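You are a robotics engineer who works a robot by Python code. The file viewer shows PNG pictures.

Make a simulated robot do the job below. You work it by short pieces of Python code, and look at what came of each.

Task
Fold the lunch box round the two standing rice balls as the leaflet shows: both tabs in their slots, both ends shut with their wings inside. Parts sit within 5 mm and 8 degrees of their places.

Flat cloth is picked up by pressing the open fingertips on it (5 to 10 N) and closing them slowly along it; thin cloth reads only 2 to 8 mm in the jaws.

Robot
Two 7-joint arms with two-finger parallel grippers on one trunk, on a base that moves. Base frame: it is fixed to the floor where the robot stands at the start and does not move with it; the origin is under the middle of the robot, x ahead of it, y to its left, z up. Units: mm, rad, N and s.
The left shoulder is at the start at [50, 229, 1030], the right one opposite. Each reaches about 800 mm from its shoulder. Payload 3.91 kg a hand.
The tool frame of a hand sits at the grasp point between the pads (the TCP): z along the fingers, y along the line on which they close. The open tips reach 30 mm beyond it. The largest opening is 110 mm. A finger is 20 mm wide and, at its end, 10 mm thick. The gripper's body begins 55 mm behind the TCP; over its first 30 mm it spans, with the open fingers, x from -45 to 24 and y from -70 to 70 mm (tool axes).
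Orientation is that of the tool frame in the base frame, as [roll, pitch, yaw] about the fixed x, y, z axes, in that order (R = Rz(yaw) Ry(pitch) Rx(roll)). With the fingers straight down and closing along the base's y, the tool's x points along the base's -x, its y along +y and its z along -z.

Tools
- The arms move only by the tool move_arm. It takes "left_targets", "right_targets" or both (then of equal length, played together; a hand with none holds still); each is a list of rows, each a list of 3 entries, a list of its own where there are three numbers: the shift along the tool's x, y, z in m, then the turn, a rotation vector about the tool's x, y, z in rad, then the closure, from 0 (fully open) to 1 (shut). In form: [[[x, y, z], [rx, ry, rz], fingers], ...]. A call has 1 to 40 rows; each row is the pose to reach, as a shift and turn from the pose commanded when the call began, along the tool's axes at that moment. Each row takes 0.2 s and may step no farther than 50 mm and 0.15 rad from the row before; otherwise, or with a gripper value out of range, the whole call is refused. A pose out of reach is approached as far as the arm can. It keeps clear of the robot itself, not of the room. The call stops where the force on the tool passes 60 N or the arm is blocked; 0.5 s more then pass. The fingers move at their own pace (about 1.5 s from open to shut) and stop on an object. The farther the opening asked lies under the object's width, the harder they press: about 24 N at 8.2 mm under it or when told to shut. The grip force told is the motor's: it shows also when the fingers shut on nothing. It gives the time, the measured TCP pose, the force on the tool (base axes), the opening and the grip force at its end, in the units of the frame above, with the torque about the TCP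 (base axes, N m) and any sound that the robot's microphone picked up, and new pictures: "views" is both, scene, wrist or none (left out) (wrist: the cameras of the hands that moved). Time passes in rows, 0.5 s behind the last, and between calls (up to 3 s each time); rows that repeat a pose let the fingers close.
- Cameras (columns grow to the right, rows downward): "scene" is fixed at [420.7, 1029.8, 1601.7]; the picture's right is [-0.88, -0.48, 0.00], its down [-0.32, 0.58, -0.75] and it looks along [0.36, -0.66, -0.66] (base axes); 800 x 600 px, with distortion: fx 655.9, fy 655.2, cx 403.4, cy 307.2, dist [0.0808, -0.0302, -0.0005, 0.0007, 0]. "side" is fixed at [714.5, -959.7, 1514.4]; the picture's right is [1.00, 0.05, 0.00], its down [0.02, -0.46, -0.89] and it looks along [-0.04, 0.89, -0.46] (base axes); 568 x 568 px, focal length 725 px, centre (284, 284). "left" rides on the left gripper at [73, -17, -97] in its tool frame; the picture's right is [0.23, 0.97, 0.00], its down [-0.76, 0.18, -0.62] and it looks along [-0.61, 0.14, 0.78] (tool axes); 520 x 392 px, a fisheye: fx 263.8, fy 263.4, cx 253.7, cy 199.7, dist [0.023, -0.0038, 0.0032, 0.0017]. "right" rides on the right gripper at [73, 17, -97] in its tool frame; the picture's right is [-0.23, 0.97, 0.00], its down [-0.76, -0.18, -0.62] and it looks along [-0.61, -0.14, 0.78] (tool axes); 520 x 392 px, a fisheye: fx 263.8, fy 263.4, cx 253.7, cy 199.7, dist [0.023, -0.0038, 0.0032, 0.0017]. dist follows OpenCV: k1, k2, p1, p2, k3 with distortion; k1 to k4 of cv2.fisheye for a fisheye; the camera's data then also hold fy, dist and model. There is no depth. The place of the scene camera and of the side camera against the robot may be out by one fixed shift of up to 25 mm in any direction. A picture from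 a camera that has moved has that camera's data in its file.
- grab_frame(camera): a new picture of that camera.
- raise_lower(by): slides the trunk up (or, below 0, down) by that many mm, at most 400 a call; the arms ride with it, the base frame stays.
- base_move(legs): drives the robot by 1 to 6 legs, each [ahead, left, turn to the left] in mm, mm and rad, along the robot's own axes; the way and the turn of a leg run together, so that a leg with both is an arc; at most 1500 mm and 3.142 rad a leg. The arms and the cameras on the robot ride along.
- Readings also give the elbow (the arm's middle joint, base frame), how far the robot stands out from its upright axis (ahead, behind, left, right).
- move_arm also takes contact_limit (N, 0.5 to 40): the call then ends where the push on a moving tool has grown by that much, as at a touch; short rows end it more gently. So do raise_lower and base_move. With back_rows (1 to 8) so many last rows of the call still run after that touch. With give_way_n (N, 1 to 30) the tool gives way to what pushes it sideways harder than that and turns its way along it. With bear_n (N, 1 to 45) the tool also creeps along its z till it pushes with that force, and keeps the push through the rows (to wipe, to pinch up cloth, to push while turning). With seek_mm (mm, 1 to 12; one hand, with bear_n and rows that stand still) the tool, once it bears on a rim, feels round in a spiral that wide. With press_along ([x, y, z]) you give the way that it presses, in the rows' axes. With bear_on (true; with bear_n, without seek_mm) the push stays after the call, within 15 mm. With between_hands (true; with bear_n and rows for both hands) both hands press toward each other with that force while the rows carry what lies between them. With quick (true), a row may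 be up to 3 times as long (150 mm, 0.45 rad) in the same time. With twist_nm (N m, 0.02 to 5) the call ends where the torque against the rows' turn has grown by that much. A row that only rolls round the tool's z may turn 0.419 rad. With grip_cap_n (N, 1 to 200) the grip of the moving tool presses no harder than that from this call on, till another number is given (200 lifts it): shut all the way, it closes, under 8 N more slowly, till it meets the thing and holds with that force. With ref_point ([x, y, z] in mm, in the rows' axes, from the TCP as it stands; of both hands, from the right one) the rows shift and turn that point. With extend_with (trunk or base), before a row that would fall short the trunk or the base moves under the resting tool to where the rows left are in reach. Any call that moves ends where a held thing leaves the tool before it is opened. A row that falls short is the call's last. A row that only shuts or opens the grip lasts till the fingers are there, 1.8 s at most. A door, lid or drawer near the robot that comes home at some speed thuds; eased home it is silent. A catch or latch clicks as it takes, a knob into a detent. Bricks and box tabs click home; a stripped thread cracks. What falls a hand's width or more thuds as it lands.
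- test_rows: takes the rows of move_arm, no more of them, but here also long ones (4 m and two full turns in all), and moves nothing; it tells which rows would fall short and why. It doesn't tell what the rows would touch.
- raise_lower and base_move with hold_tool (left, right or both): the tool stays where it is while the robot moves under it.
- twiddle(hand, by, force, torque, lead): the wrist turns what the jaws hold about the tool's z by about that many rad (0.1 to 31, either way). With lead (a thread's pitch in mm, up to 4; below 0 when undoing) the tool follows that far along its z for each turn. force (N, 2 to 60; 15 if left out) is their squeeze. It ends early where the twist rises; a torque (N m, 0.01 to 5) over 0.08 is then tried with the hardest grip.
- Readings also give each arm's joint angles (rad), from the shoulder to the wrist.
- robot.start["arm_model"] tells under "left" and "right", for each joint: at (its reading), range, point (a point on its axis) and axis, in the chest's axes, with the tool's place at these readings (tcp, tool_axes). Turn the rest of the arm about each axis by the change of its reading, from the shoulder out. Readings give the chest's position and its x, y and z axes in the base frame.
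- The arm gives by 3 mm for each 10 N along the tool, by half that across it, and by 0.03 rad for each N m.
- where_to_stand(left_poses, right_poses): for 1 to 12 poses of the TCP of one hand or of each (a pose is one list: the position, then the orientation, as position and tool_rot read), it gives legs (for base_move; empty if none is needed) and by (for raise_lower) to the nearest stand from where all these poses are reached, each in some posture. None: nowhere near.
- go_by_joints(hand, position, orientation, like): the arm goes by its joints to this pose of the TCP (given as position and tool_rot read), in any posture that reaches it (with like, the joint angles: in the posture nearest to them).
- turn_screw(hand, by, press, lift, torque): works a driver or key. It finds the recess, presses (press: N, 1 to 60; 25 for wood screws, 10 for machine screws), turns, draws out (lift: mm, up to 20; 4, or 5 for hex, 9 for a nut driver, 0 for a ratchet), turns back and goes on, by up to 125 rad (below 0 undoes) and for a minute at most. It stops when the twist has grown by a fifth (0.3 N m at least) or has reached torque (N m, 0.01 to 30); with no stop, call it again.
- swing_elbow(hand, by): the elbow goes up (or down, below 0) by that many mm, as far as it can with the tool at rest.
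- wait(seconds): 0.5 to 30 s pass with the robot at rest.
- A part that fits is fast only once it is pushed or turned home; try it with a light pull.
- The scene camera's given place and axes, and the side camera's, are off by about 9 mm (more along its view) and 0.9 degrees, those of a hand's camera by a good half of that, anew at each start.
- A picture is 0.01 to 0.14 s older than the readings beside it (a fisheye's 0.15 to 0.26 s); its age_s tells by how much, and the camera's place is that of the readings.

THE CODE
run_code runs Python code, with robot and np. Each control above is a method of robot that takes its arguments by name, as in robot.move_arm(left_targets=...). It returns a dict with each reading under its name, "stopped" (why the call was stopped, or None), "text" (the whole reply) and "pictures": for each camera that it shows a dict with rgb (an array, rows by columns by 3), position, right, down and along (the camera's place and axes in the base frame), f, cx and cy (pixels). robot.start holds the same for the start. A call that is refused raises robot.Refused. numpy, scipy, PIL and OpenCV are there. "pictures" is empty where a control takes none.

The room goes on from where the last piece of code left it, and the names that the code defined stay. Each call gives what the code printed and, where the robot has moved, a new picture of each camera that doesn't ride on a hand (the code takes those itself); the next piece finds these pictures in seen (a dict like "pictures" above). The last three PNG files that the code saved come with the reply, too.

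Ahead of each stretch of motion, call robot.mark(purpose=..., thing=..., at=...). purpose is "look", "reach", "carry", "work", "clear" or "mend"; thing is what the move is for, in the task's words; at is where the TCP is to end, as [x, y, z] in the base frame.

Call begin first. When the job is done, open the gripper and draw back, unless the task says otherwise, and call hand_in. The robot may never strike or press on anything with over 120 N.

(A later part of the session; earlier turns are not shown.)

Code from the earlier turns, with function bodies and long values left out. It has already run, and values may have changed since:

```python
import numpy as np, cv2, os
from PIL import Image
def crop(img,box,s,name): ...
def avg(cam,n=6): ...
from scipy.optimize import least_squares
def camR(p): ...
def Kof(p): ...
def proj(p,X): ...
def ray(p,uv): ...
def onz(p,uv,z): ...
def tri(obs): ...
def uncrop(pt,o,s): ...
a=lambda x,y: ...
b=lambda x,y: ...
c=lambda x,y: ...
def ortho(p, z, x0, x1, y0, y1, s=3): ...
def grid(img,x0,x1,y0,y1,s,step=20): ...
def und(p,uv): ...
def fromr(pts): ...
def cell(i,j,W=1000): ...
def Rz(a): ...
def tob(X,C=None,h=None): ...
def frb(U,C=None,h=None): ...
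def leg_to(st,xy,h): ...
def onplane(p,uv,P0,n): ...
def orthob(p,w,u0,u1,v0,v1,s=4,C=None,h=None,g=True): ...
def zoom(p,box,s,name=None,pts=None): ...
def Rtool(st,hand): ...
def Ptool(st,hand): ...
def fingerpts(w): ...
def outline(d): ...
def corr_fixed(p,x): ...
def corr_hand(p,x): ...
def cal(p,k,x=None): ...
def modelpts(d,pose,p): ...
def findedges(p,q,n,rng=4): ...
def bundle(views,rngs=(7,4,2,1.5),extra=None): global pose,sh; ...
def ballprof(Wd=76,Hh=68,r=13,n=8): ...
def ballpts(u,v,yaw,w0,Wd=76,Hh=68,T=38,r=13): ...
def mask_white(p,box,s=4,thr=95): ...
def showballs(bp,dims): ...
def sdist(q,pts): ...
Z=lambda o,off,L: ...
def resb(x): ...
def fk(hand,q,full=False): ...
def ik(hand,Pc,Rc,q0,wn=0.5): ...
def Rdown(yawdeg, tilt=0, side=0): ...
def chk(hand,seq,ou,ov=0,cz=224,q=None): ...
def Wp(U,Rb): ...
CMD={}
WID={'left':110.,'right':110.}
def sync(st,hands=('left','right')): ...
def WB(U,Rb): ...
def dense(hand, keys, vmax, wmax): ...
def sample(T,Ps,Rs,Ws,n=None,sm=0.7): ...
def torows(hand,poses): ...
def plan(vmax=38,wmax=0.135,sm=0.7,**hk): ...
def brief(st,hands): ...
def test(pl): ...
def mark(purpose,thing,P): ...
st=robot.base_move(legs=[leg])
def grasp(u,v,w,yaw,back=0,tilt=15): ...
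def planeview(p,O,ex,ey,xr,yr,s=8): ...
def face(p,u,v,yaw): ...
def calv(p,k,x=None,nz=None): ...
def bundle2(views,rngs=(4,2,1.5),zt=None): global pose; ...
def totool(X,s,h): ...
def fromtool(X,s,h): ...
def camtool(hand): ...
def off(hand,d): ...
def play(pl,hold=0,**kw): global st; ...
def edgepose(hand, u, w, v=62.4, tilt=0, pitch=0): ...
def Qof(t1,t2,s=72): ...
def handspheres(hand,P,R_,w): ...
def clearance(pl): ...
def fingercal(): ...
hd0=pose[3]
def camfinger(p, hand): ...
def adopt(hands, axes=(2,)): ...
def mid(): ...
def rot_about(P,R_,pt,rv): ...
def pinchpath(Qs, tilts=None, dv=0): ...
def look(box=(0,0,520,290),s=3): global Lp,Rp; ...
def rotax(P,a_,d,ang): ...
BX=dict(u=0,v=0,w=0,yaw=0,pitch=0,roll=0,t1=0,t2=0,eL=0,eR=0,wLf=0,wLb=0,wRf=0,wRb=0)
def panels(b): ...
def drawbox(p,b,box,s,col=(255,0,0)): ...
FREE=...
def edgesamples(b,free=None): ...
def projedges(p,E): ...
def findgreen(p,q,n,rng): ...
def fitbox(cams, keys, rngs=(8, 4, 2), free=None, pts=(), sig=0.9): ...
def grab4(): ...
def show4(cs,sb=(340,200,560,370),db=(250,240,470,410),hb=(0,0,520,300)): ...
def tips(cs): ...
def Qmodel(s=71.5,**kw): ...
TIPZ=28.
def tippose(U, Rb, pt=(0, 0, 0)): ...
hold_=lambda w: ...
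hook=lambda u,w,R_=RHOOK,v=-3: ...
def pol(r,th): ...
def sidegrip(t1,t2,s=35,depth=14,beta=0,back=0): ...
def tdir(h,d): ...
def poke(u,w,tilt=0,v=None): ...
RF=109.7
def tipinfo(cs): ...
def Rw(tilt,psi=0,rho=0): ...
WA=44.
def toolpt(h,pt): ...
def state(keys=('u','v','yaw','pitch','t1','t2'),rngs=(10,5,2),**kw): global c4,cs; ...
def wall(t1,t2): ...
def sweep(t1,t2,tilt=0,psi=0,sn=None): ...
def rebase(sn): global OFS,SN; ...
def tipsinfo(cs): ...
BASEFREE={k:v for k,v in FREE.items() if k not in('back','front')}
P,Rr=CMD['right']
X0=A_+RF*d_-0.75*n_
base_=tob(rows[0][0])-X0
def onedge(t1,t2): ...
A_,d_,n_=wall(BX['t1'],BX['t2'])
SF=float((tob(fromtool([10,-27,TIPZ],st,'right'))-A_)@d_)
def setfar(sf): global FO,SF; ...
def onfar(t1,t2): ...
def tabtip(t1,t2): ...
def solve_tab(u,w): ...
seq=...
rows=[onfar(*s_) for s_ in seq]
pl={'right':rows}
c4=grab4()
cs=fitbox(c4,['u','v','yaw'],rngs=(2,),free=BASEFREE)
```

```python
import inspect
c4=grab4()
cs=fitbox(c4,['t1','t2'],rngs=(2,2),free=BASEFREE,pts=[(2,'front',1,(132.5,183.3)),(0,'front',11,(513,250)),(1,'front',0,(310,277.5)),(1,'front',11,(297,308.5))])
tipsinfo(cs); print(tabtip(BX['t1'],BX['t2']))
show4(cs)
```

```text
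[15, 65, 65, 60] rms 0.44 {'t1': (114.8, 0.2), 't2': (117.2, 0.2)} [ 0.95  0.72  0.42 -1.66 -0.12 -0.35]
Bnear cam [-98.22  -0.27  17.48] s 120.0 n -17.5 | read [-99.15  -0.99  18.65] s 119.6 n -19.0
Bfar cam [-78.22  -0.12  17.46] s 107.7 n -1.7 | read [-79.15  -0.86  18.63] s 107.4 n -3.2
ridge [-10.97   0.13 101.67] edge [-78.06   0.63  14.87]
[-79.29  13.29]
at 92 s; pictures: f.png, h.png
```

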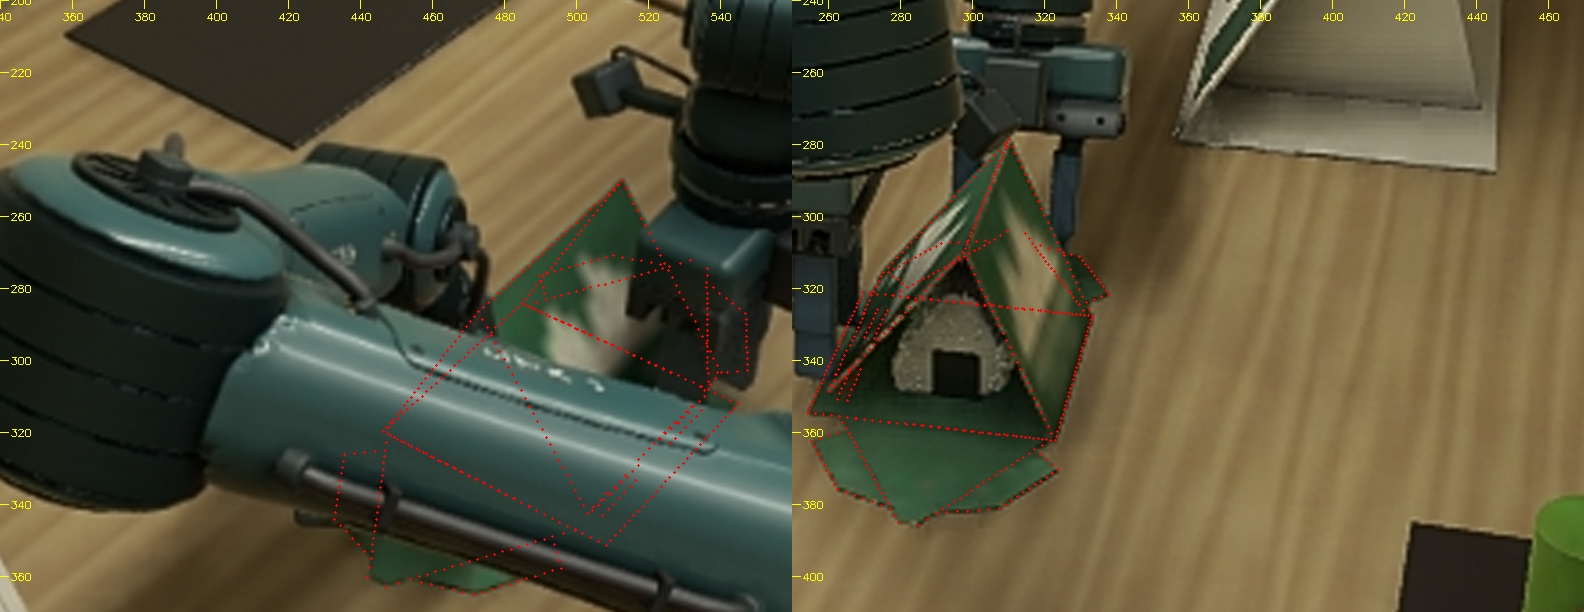

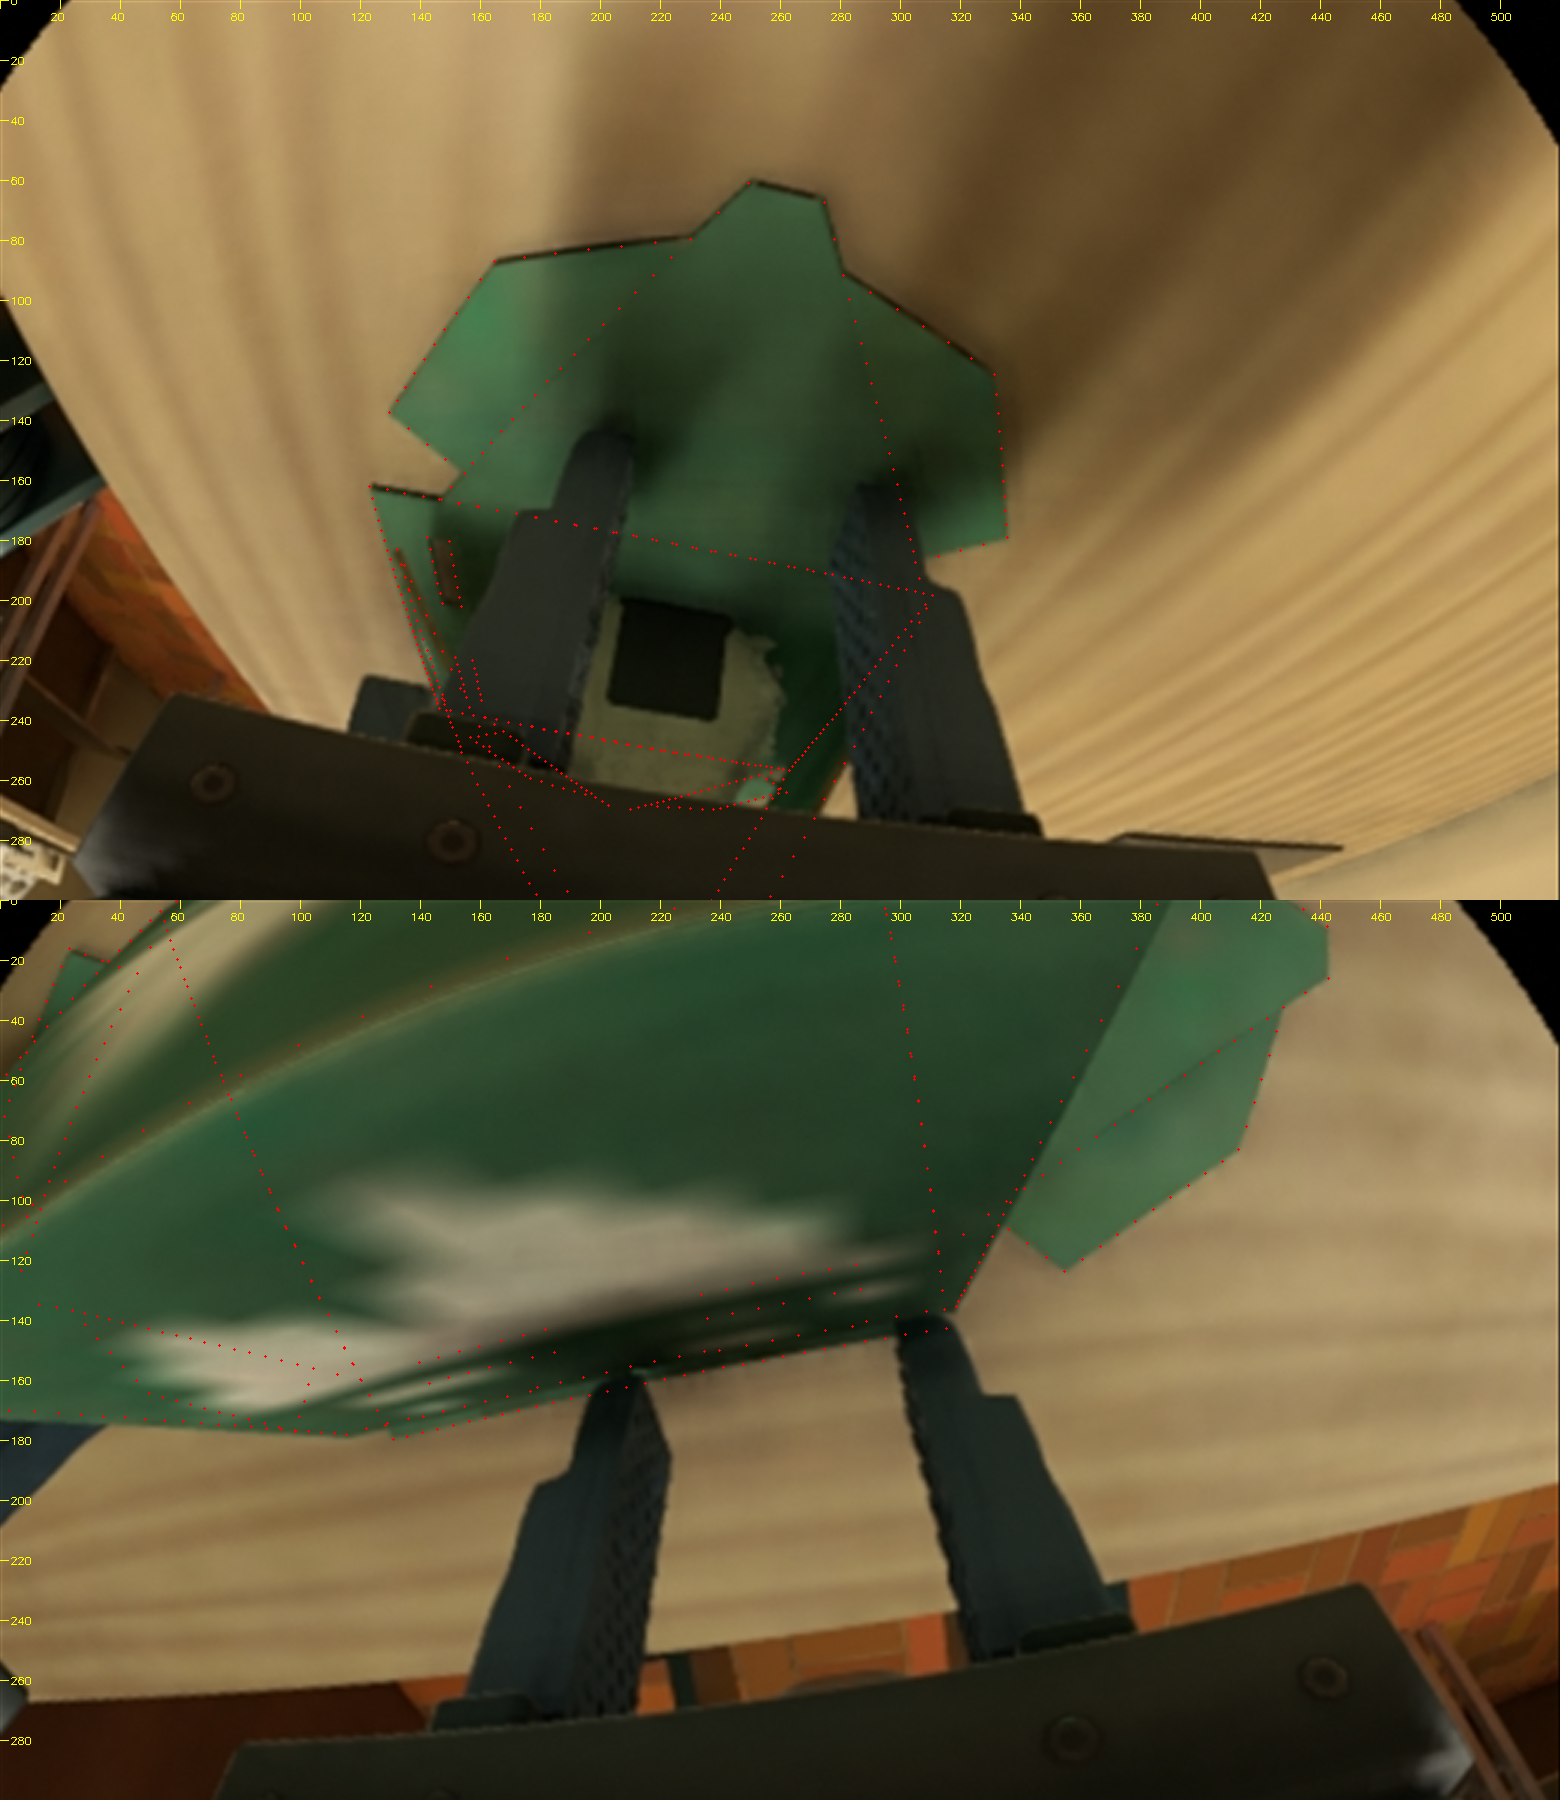

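```python
print(st['text'])
print({h:(tob(CMD[h][0]),WID[h]) for h in CMD})
```

```text
time_s: 91.9
left_position: [711.1, 276.7, 833.0]
left_tool_rot: [3.136, 0.353, 1.415]
left_ft_force: [-1.0, 4.0, 26.2]
left_mean force: [-0.85, 4.29, 26.37]
left_still pressing with: 26
left_torque: [0.14, 0.28, -0.09]
left_width: 39.2
left_grip_force: 0.0
left_joint angles: [2.149, 0.674, -2.314, 2.243, -1.297, 0.689, 2.852]
left_elbow: [688.0, 597.4, 1160.2]
right_position: [616.8, 167.3, 849.1]
right_tool_rot: [3.14, 0.001, -0.148]
right_ft_force: [0.4, -0.1, 1.0]
right_mean force: [-0.49, 0.14, 0.37]
right_torque: [-0.04, -0.01, -0.02]
right_width: 44.1
right_grip_force: 0.0
right_joint angles: [1.862, 0.319, -1.799, 2.253, -1.431, 1.295, 1.874]
right_elbow: [645.5, -122.0, 1118.2]
right joints allow a turn about the tool's z of: [2.094, -4.887]
trunk travel left (down, up): [-255.0, 248.0]
robot x, y, heading: [354.3, 233.8, -0.16]
stands out: [401.0, 295.0, 482.0, 372.0]
chest position: [355.8, 235.4, 1036.2]
chest axes: [[0.988, -0.1546, 0.0017], [0.1546, 0.988, 0.0001], [-0.0016, 0.0002, 1.0]]
{'left': (array([-13.19,  95.18,  30.59]), 40), 'right': (array([-88.99, -29.62,  47.41]), 44.0)}
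at 92 s; pictures: none, as the robot has not moved
```

```python
setfar(107.5)
def onfar2(t1,t2,s):
    A_,d,n=wall(t1,t2); return (frb((A_+s*d-0.75*n)*[1,0,1]+FO),CMD['right'][1],WA)
RL=Rdown(270,30)
def onridge(t1,dw=0,v=15):
    A_=wall(t1,119)[0]; return (*tippose([A_[0],v,A_[2]+0.4+dw],RL,(10,0,0)),0)
t1a=BX['t1']; t1b,t2b=solve_tab(-77.5,4.5); print(t1a,t1b,t2b,solve_tab(-75.4,0.3),wall(t1b,t2b)[0],wall(*solve_tab(-75.4,0.3))[0])
print(toolpt('left',(10,0,0)))
k1=(*tippose([-12,96,60],Rdown(270,22),(10,0,0)),22)
k2=(*tippose([-11,84,112],Rdown(270,27),(10,0,0)),4)
k3=(*tippose([-11,40,120],RL,(10,0,0)),0)
plA=plan(left=[k1,k2,k3,(*onridge(t1a-0.5,8),0.7),(*onridge(t1a,1.5),0.25)])
test(plA); o=clearance(plA); print(o[:,0].round())
for P,R_,w in plA['left']: print(tob(P+R_@[10,0,TIPZ]),tob(P+R_@[-10,0,TIPZ]),round(w))
plB={'left':[onridge(t1b),onridge(120.5)],'right':[onfar2(t1b,t2b,101),onfar2(120.5,119.3,98)]}
test(plB); print(clearance(plB), [tob(x[0]) for x in plB['right']])
```

```text
114.78160770707345 118.38848836863833 118.5614065045023 [119.87 119.84] [-17.18   0.18  98.51] [-19.67   0.2   97.1 ]
[-13.19  95.     0.86]
9 rows: every row is in reach
hand-hand 17.0 8 leaflet 128.0 0 table 77.0 q {'left': array([ 2.24,  0.61, -2.06,  2.16, -0.98,  0.73,  2.82]), 'right': array([ 1.86,  0.32, -1.8 ,  2.26, -1.43,  1.3 ,  1.87])}
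[48. 49. 58. 48. 38. 31. 20. 17. 17.]
[-13.01  95.14   9.79] [-13.01  76.38  16.73] 40
[-12.51  95.15  34.81] [-12.51  76.51  42.06] 30
[-11.85  92.38  67.89] [-11.85  73.99  75.75] 19
[-11.29  81.87  97.76] [-11.29  63.89 106.51] 7
[-10.97  58.6  113.66] [-10.97  41.01 123.19] 2
[-10.66  32.46 114.44] [-10.66  15.1  124.37] 0
[-10.62  18.18 108.35] [-10.62   0.86 118.34] 0
[-10.89  15.16 104.32] [-10.89  -2.16 114.32] 0
[-10.97  15.   103.57] [-10.97  -2.32 113.57] 0
2 rows: every row is in reach
hand-hand 13.0 1 leaflet 195.0 0 table 84.0 q {'left': array([ 2.21,  0.62, -2.05,  2.2 , -1.04,  0.72,  2.88]), 'right': array([ 1.85,  0.33, -1.81,  2.24, -1.45,  1.29,  1.85])}
[[ 13.79 195.43  86.25]
 [ 12.86 197.    84.19]] [array([-84.03, -29.62,  44.25]), array([-81.8 , -29.62,  42.19])]
at 92 s; pictures: scene, side
```

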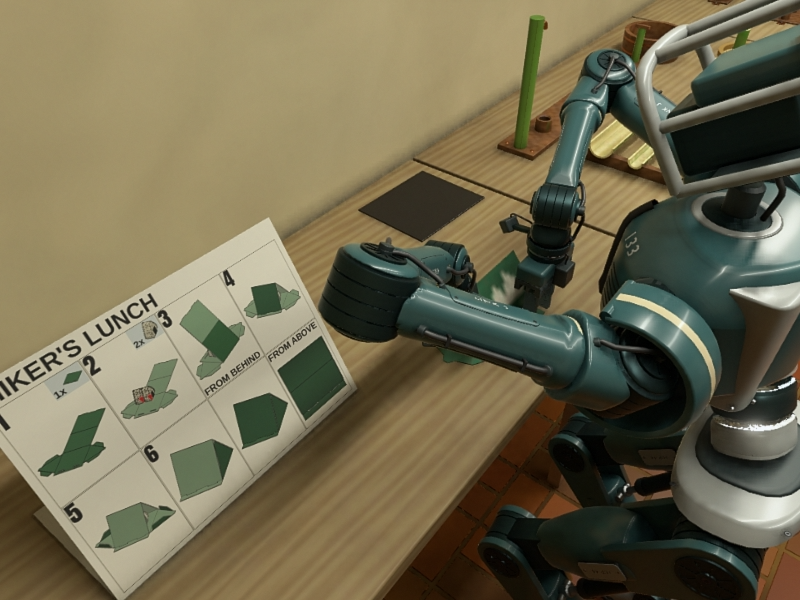

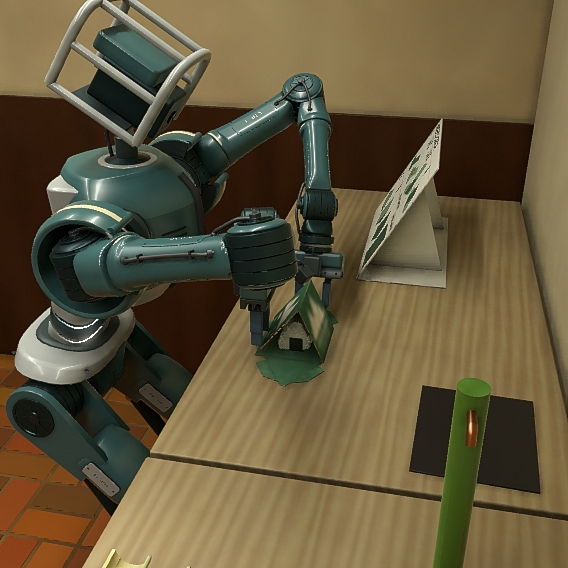

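```python
def onridge(t1,dw=0,v=19):
    A_=wall(t1,119)[0]; return (*tippose([A_[0],v,A_[2]+0.4+dw],RL,(10,0,0)),0)
k1=(*tippose([-12,99,65],Rdown(270,22),(10,0,0)),22)
k2=(*tippose([-11,94,120],Rdown(270,27),(10,0,0)),4)
k3=(*tippose([-11,45,124],RL,(10,0,0)),0)
plA=plan(left=[k1,k2,k3,(*onridge(t1a-0.5,9),0.7),(*onridge(t1a,1.0),0.25)])
mark('reach','ridge of the lunch box',plA['left'][-1][0])
play(plA,hold=1)
c4=grab4(); show4([p for k,p in c4])
```

```text
t=94.1 stopped=None
 left: box [-11.85  23.6  121.09] err [ -0.88  -0.74 -11.23] rot [-0.34  0.03 -0.03] F [ 0.02 -0.81  1.  ] w 0.2 g 17.5 q [ 2.22  0.62 -2.08  2.18 -1.03  0.71  2.84]
 # left joints allow a turn about the tool's z of: [5.934, -1.047]
at 94 s; pictures: scene, side, f.png, h.png
```

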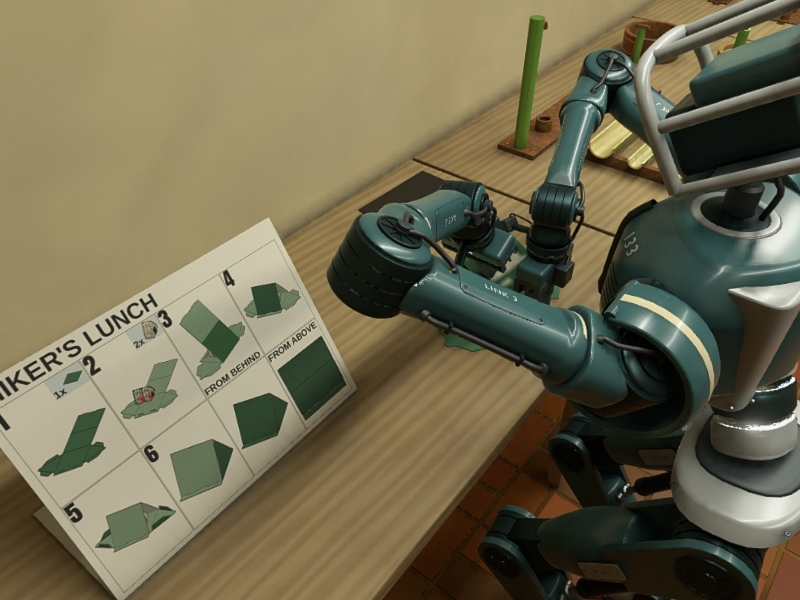

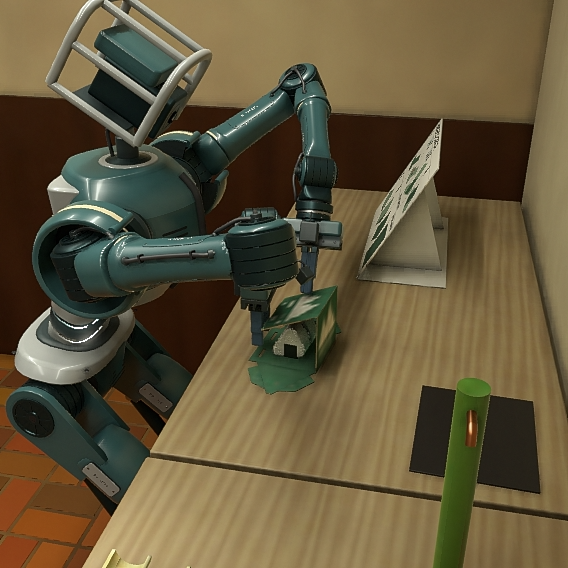

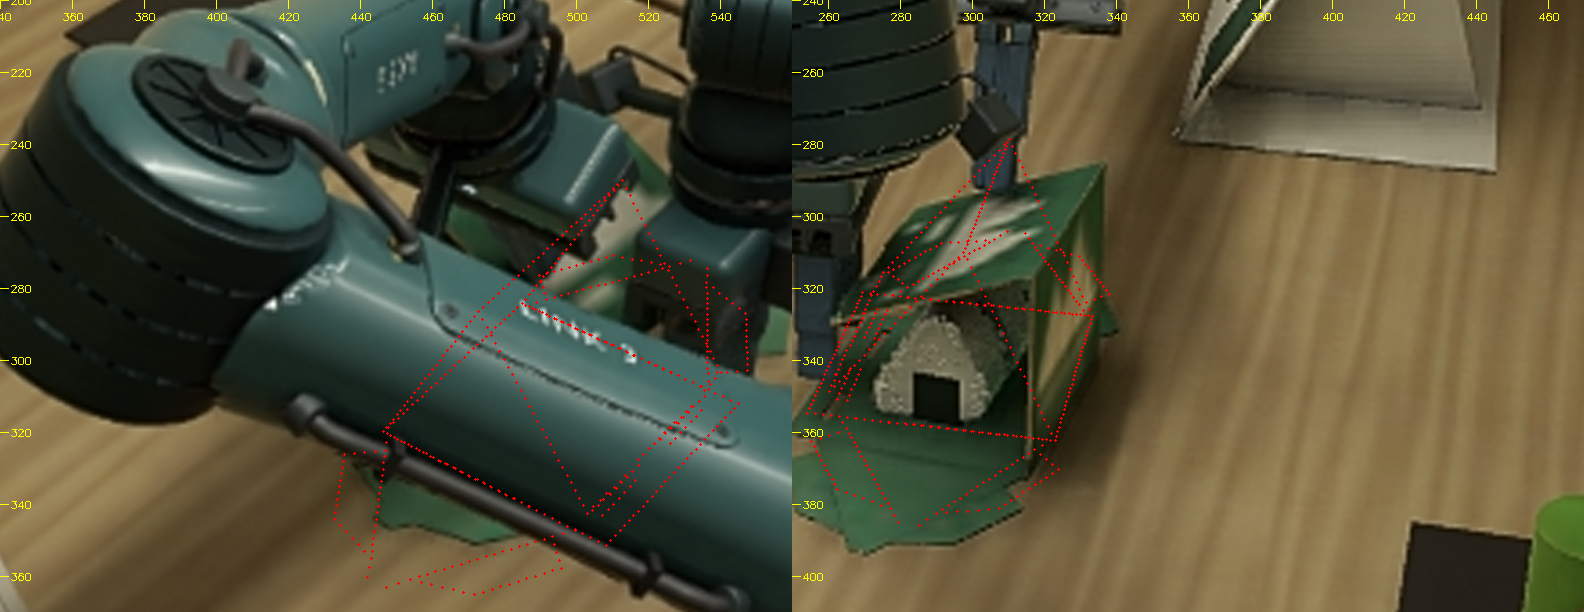

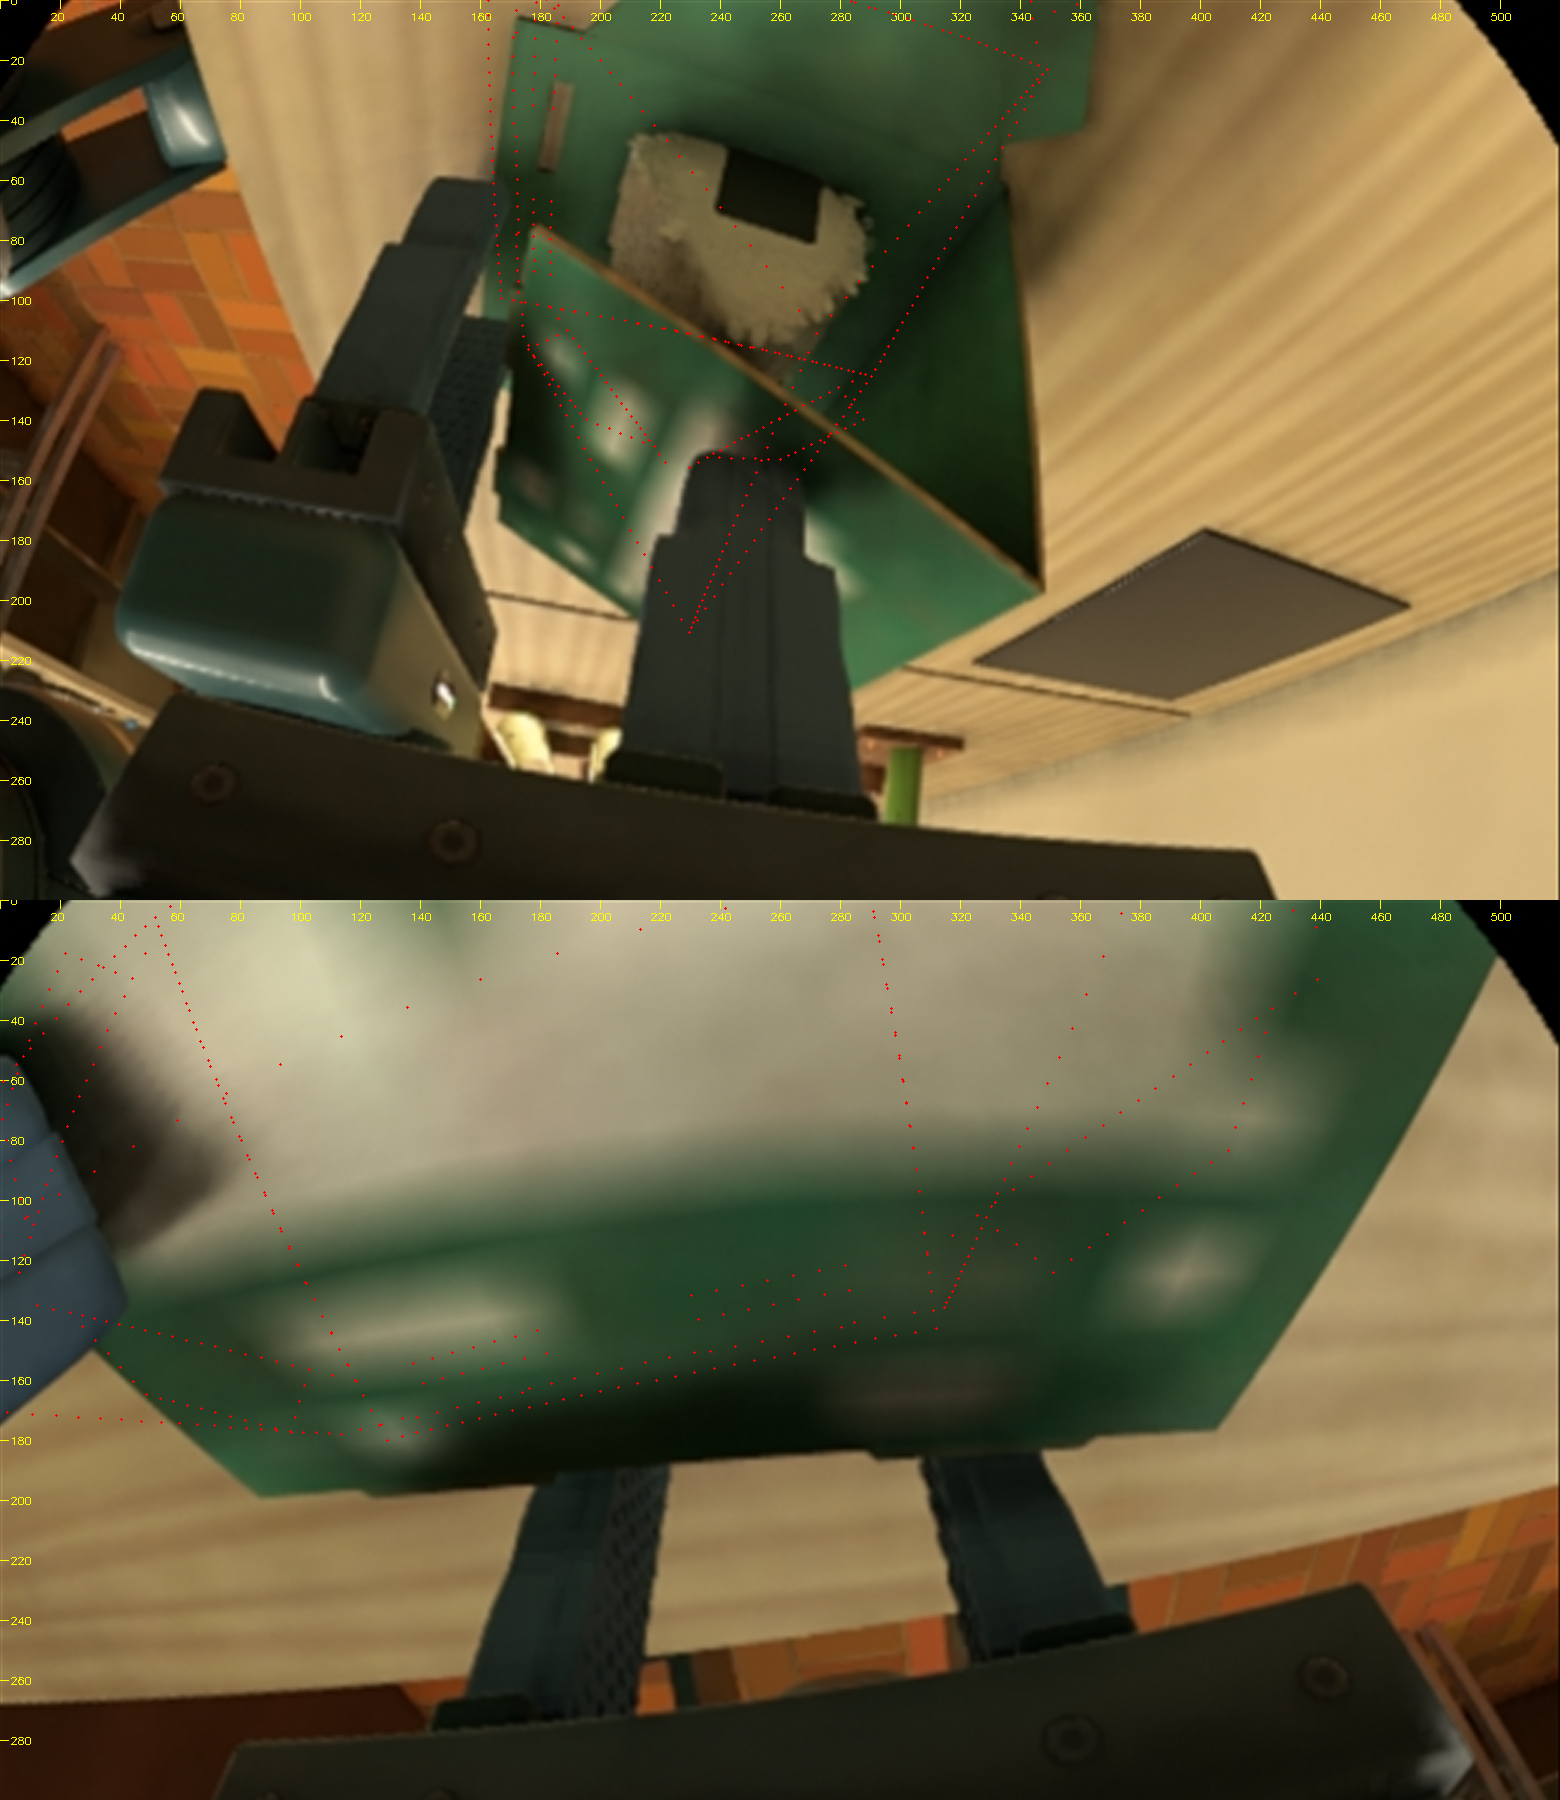

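```python
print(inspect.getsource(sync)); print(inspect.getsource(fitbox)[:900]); print(FREE,BASEFREE)
CMD['left']=(CMD['left'][0]+Rz(hd0)@np.array([-0.6,-0.5,-11.2]),CMD['left'][1])
a=zoom(c4[1][1],(235,260,355,410),6); b=zoom(c4[0][1],(420,230,570,380),6)
Image.fromarray(np.hstack([a,b])).save('f.png')
zoom(c4[2][1],(140,0,380,240),5,'h.png'); zoom(c4[3][1],(0,0,520,240),3,'g.png');
```

```text
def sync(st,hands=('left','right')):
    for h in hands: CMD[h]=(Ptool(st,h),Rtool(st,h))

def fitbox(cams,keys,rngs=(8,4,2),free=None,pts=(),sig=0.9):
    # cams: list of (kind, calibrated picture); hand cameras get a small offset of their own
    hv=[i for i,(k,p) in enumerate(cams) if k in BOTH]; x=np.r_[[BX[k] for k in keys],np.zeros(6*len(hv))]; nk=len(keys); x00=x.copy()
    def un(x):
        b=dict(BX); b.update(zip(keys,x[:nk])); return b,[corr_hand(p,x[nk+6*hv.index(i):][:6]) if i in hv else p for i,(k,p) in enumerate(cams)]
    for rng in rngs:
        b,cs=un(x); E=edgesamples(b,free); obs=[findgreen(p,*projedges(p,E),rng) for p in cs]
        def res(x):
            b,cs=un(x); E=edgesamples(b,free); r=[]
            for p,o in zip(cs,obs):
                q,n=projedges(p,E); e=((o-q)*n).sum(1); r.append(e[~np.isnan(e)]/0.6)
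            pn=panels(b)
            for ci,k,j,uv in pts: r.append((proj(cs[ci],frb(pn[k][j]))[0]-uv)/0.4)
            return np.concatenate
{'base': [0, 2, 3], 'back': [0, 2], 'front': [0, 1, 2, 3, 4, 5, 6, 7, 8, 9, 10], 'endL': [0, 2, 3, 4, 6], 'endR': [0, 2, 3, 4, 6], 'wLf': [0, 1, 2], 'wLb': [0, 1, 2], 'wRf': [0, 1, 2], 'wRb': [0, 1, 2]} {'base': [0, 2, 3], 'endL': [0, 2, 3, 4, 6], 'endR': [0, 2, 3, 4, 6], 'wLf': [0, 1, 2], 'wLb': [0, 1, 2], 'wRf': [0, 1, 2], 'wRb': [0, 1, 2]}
at 94 s; pictures: f.png, h.png, g.png
```

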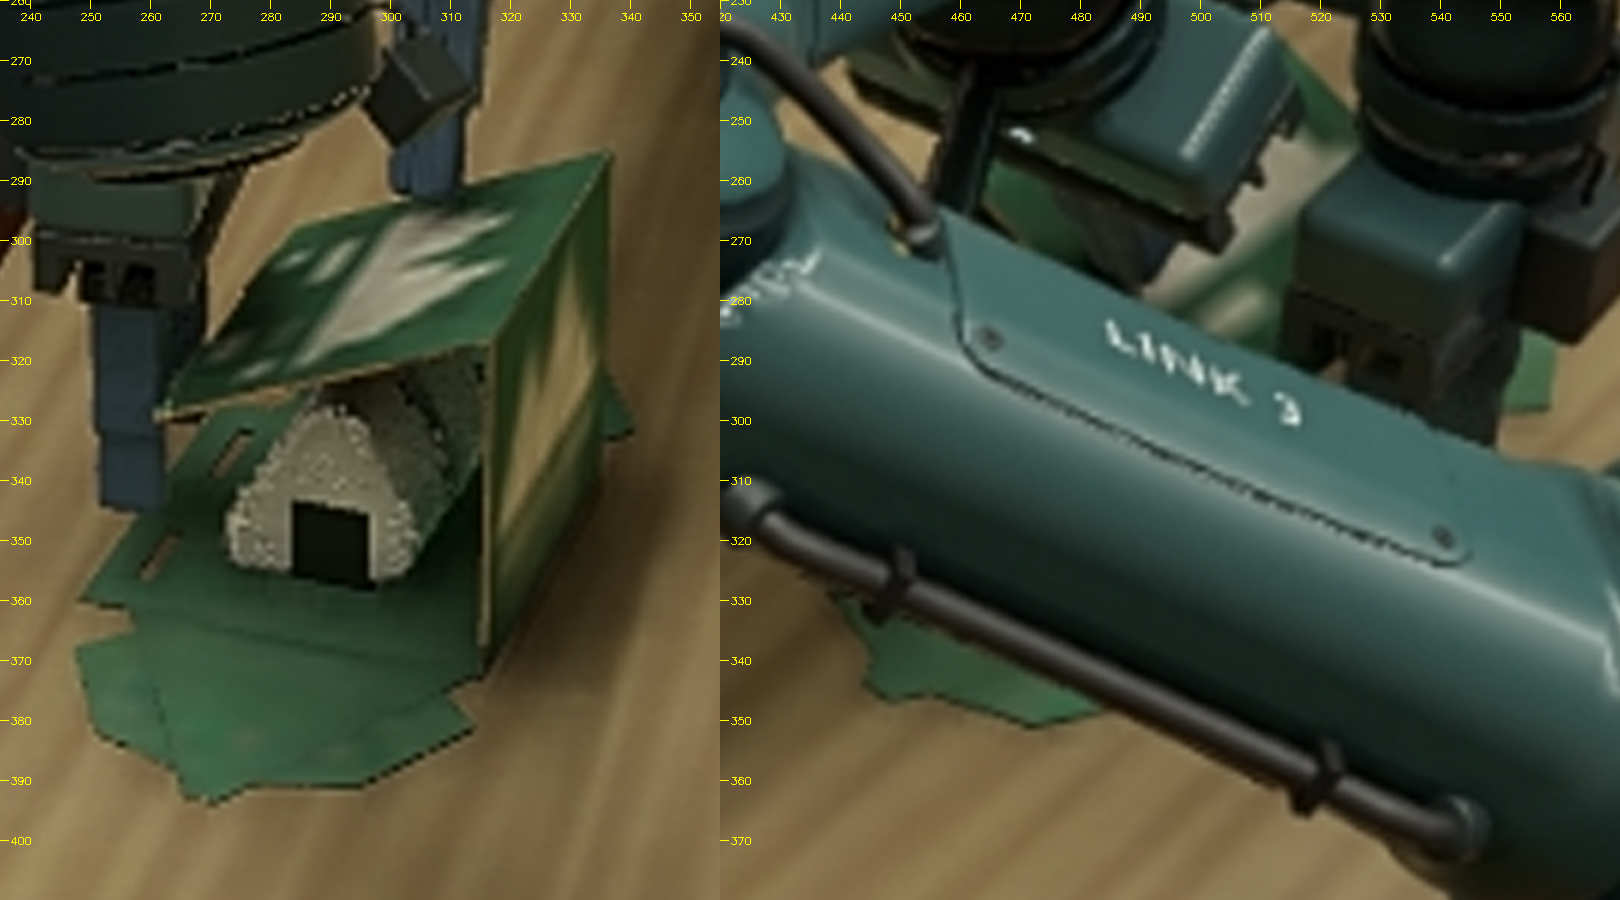

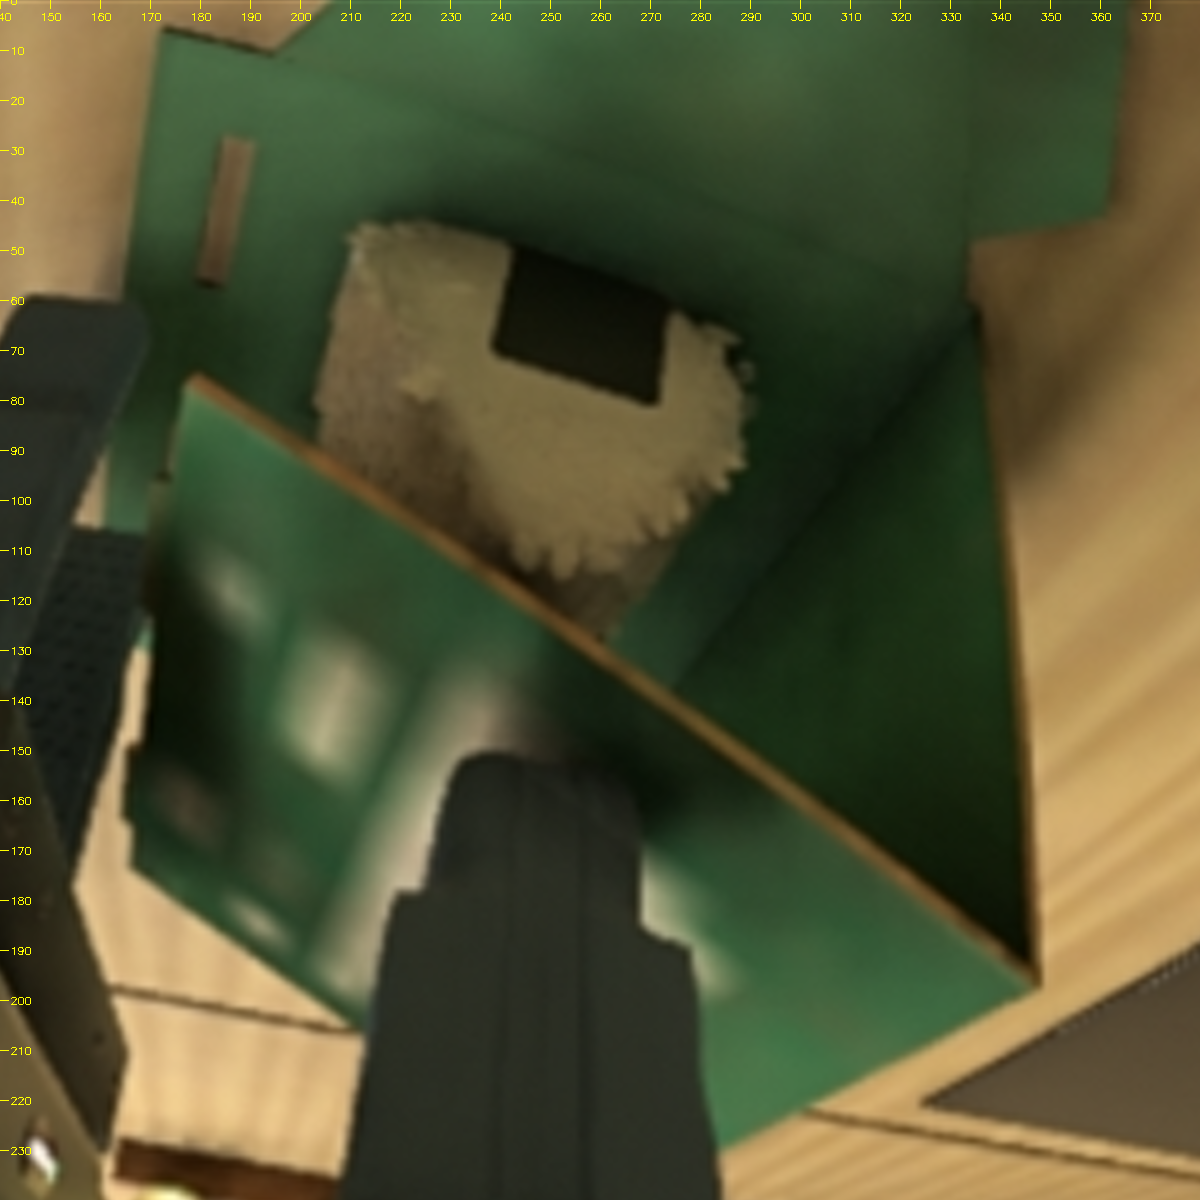

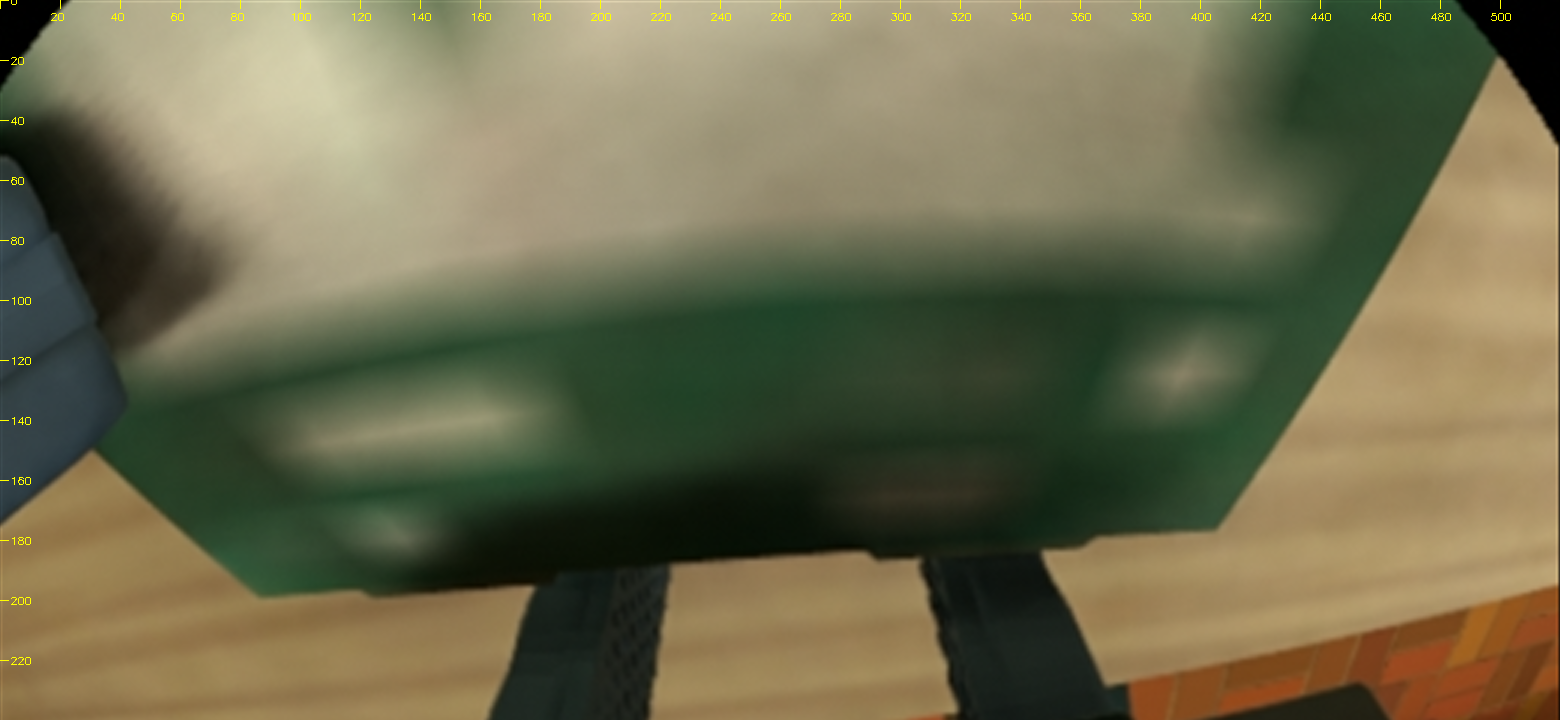

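```python
BX.update(u=-19,v=-22,yaw=-7,t1=88,t2=118,pitch=0)
pts=[(1,'front',0,(337,285.2)),(1,'front',11,(316.7,317)),(1,'base',3,(248,359.8)),(1,'base',2,(315.5,372.7)),(1,'wRb',1,(314.2,381.5)),(1,'wRf',1,(247.3,368)),(1,'wLb',1,(340.7,332.2)),
(2,'front',1,(178.2,75.3)),(2,'front',0,(347.8,197)),(2,'front',10,(165.8,173)),(2,'base',0,(172.4,6)),(2,'wLb',1,(361.5,43)),(3,'front',1,(86,199.5)),(3,'front',10,(405.5,176.5))]
cs=fitbox(c4,['u','v','yaw','t1','t2'],rngs=(0.6,2,2),free=BASEFREE,pts=pts)
show4(cs); tipsinfo(cs)
Pt,Rt=camfinger(cs[2],'left'); print('left tip',tob(Pt+Rt@[10,0,30]),toolpt('left',(10,0,0)))
print(panels(BX)['front'])
```

```text
[32, 74, 41, 0] rms 0.62 {'u': (-19.1, 0.2), 'v': (-28.5, 0.3), 'yaw': (-7.7, 0.1), 't1': (90.0, 0.1), 't2': (113.5, 0.2)} [ 1.6  -1.05  1.79 -2.72 -1.63  1.28]
Bnear cam [-96.85   0.36  16.32] s 163.1 n 33.2 | read [-97.09  -0.26  18.06] s 162.6 n 31.6
Bfar cam [-76.86   0.49  16.25] s 145.0 n 41.3 | read [-77.09  -0.11  18.02] s 144.4 n 39.6
ridge [ 35.99 -35.94 111.35] edge [-63.66 -22.45  67.51]
left tip [-9.8  18.38 93.2 ] [-11.57  18.5   91.87]
[[ 44.36  25.9  111.35]
 [-55.29  39.39  67.51]
 [-57.49  23.13  67.51]
 [-59.64  20.9   66.71]
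 [-62.93  -3.38  66.71]
 [-61.45  -6.1   67.51]
 [-65.88 -38.8   67.51]
 [-68.03 -41.03  66.71]
 [-71.31 -65.31  66.71]
 [-69.83 -68.03  67.51]
 [-72.03 -84.29  67.51]
 [ 27.62 -97.77 111.35]]
at 94 s; pictures: f.png, h.png
```

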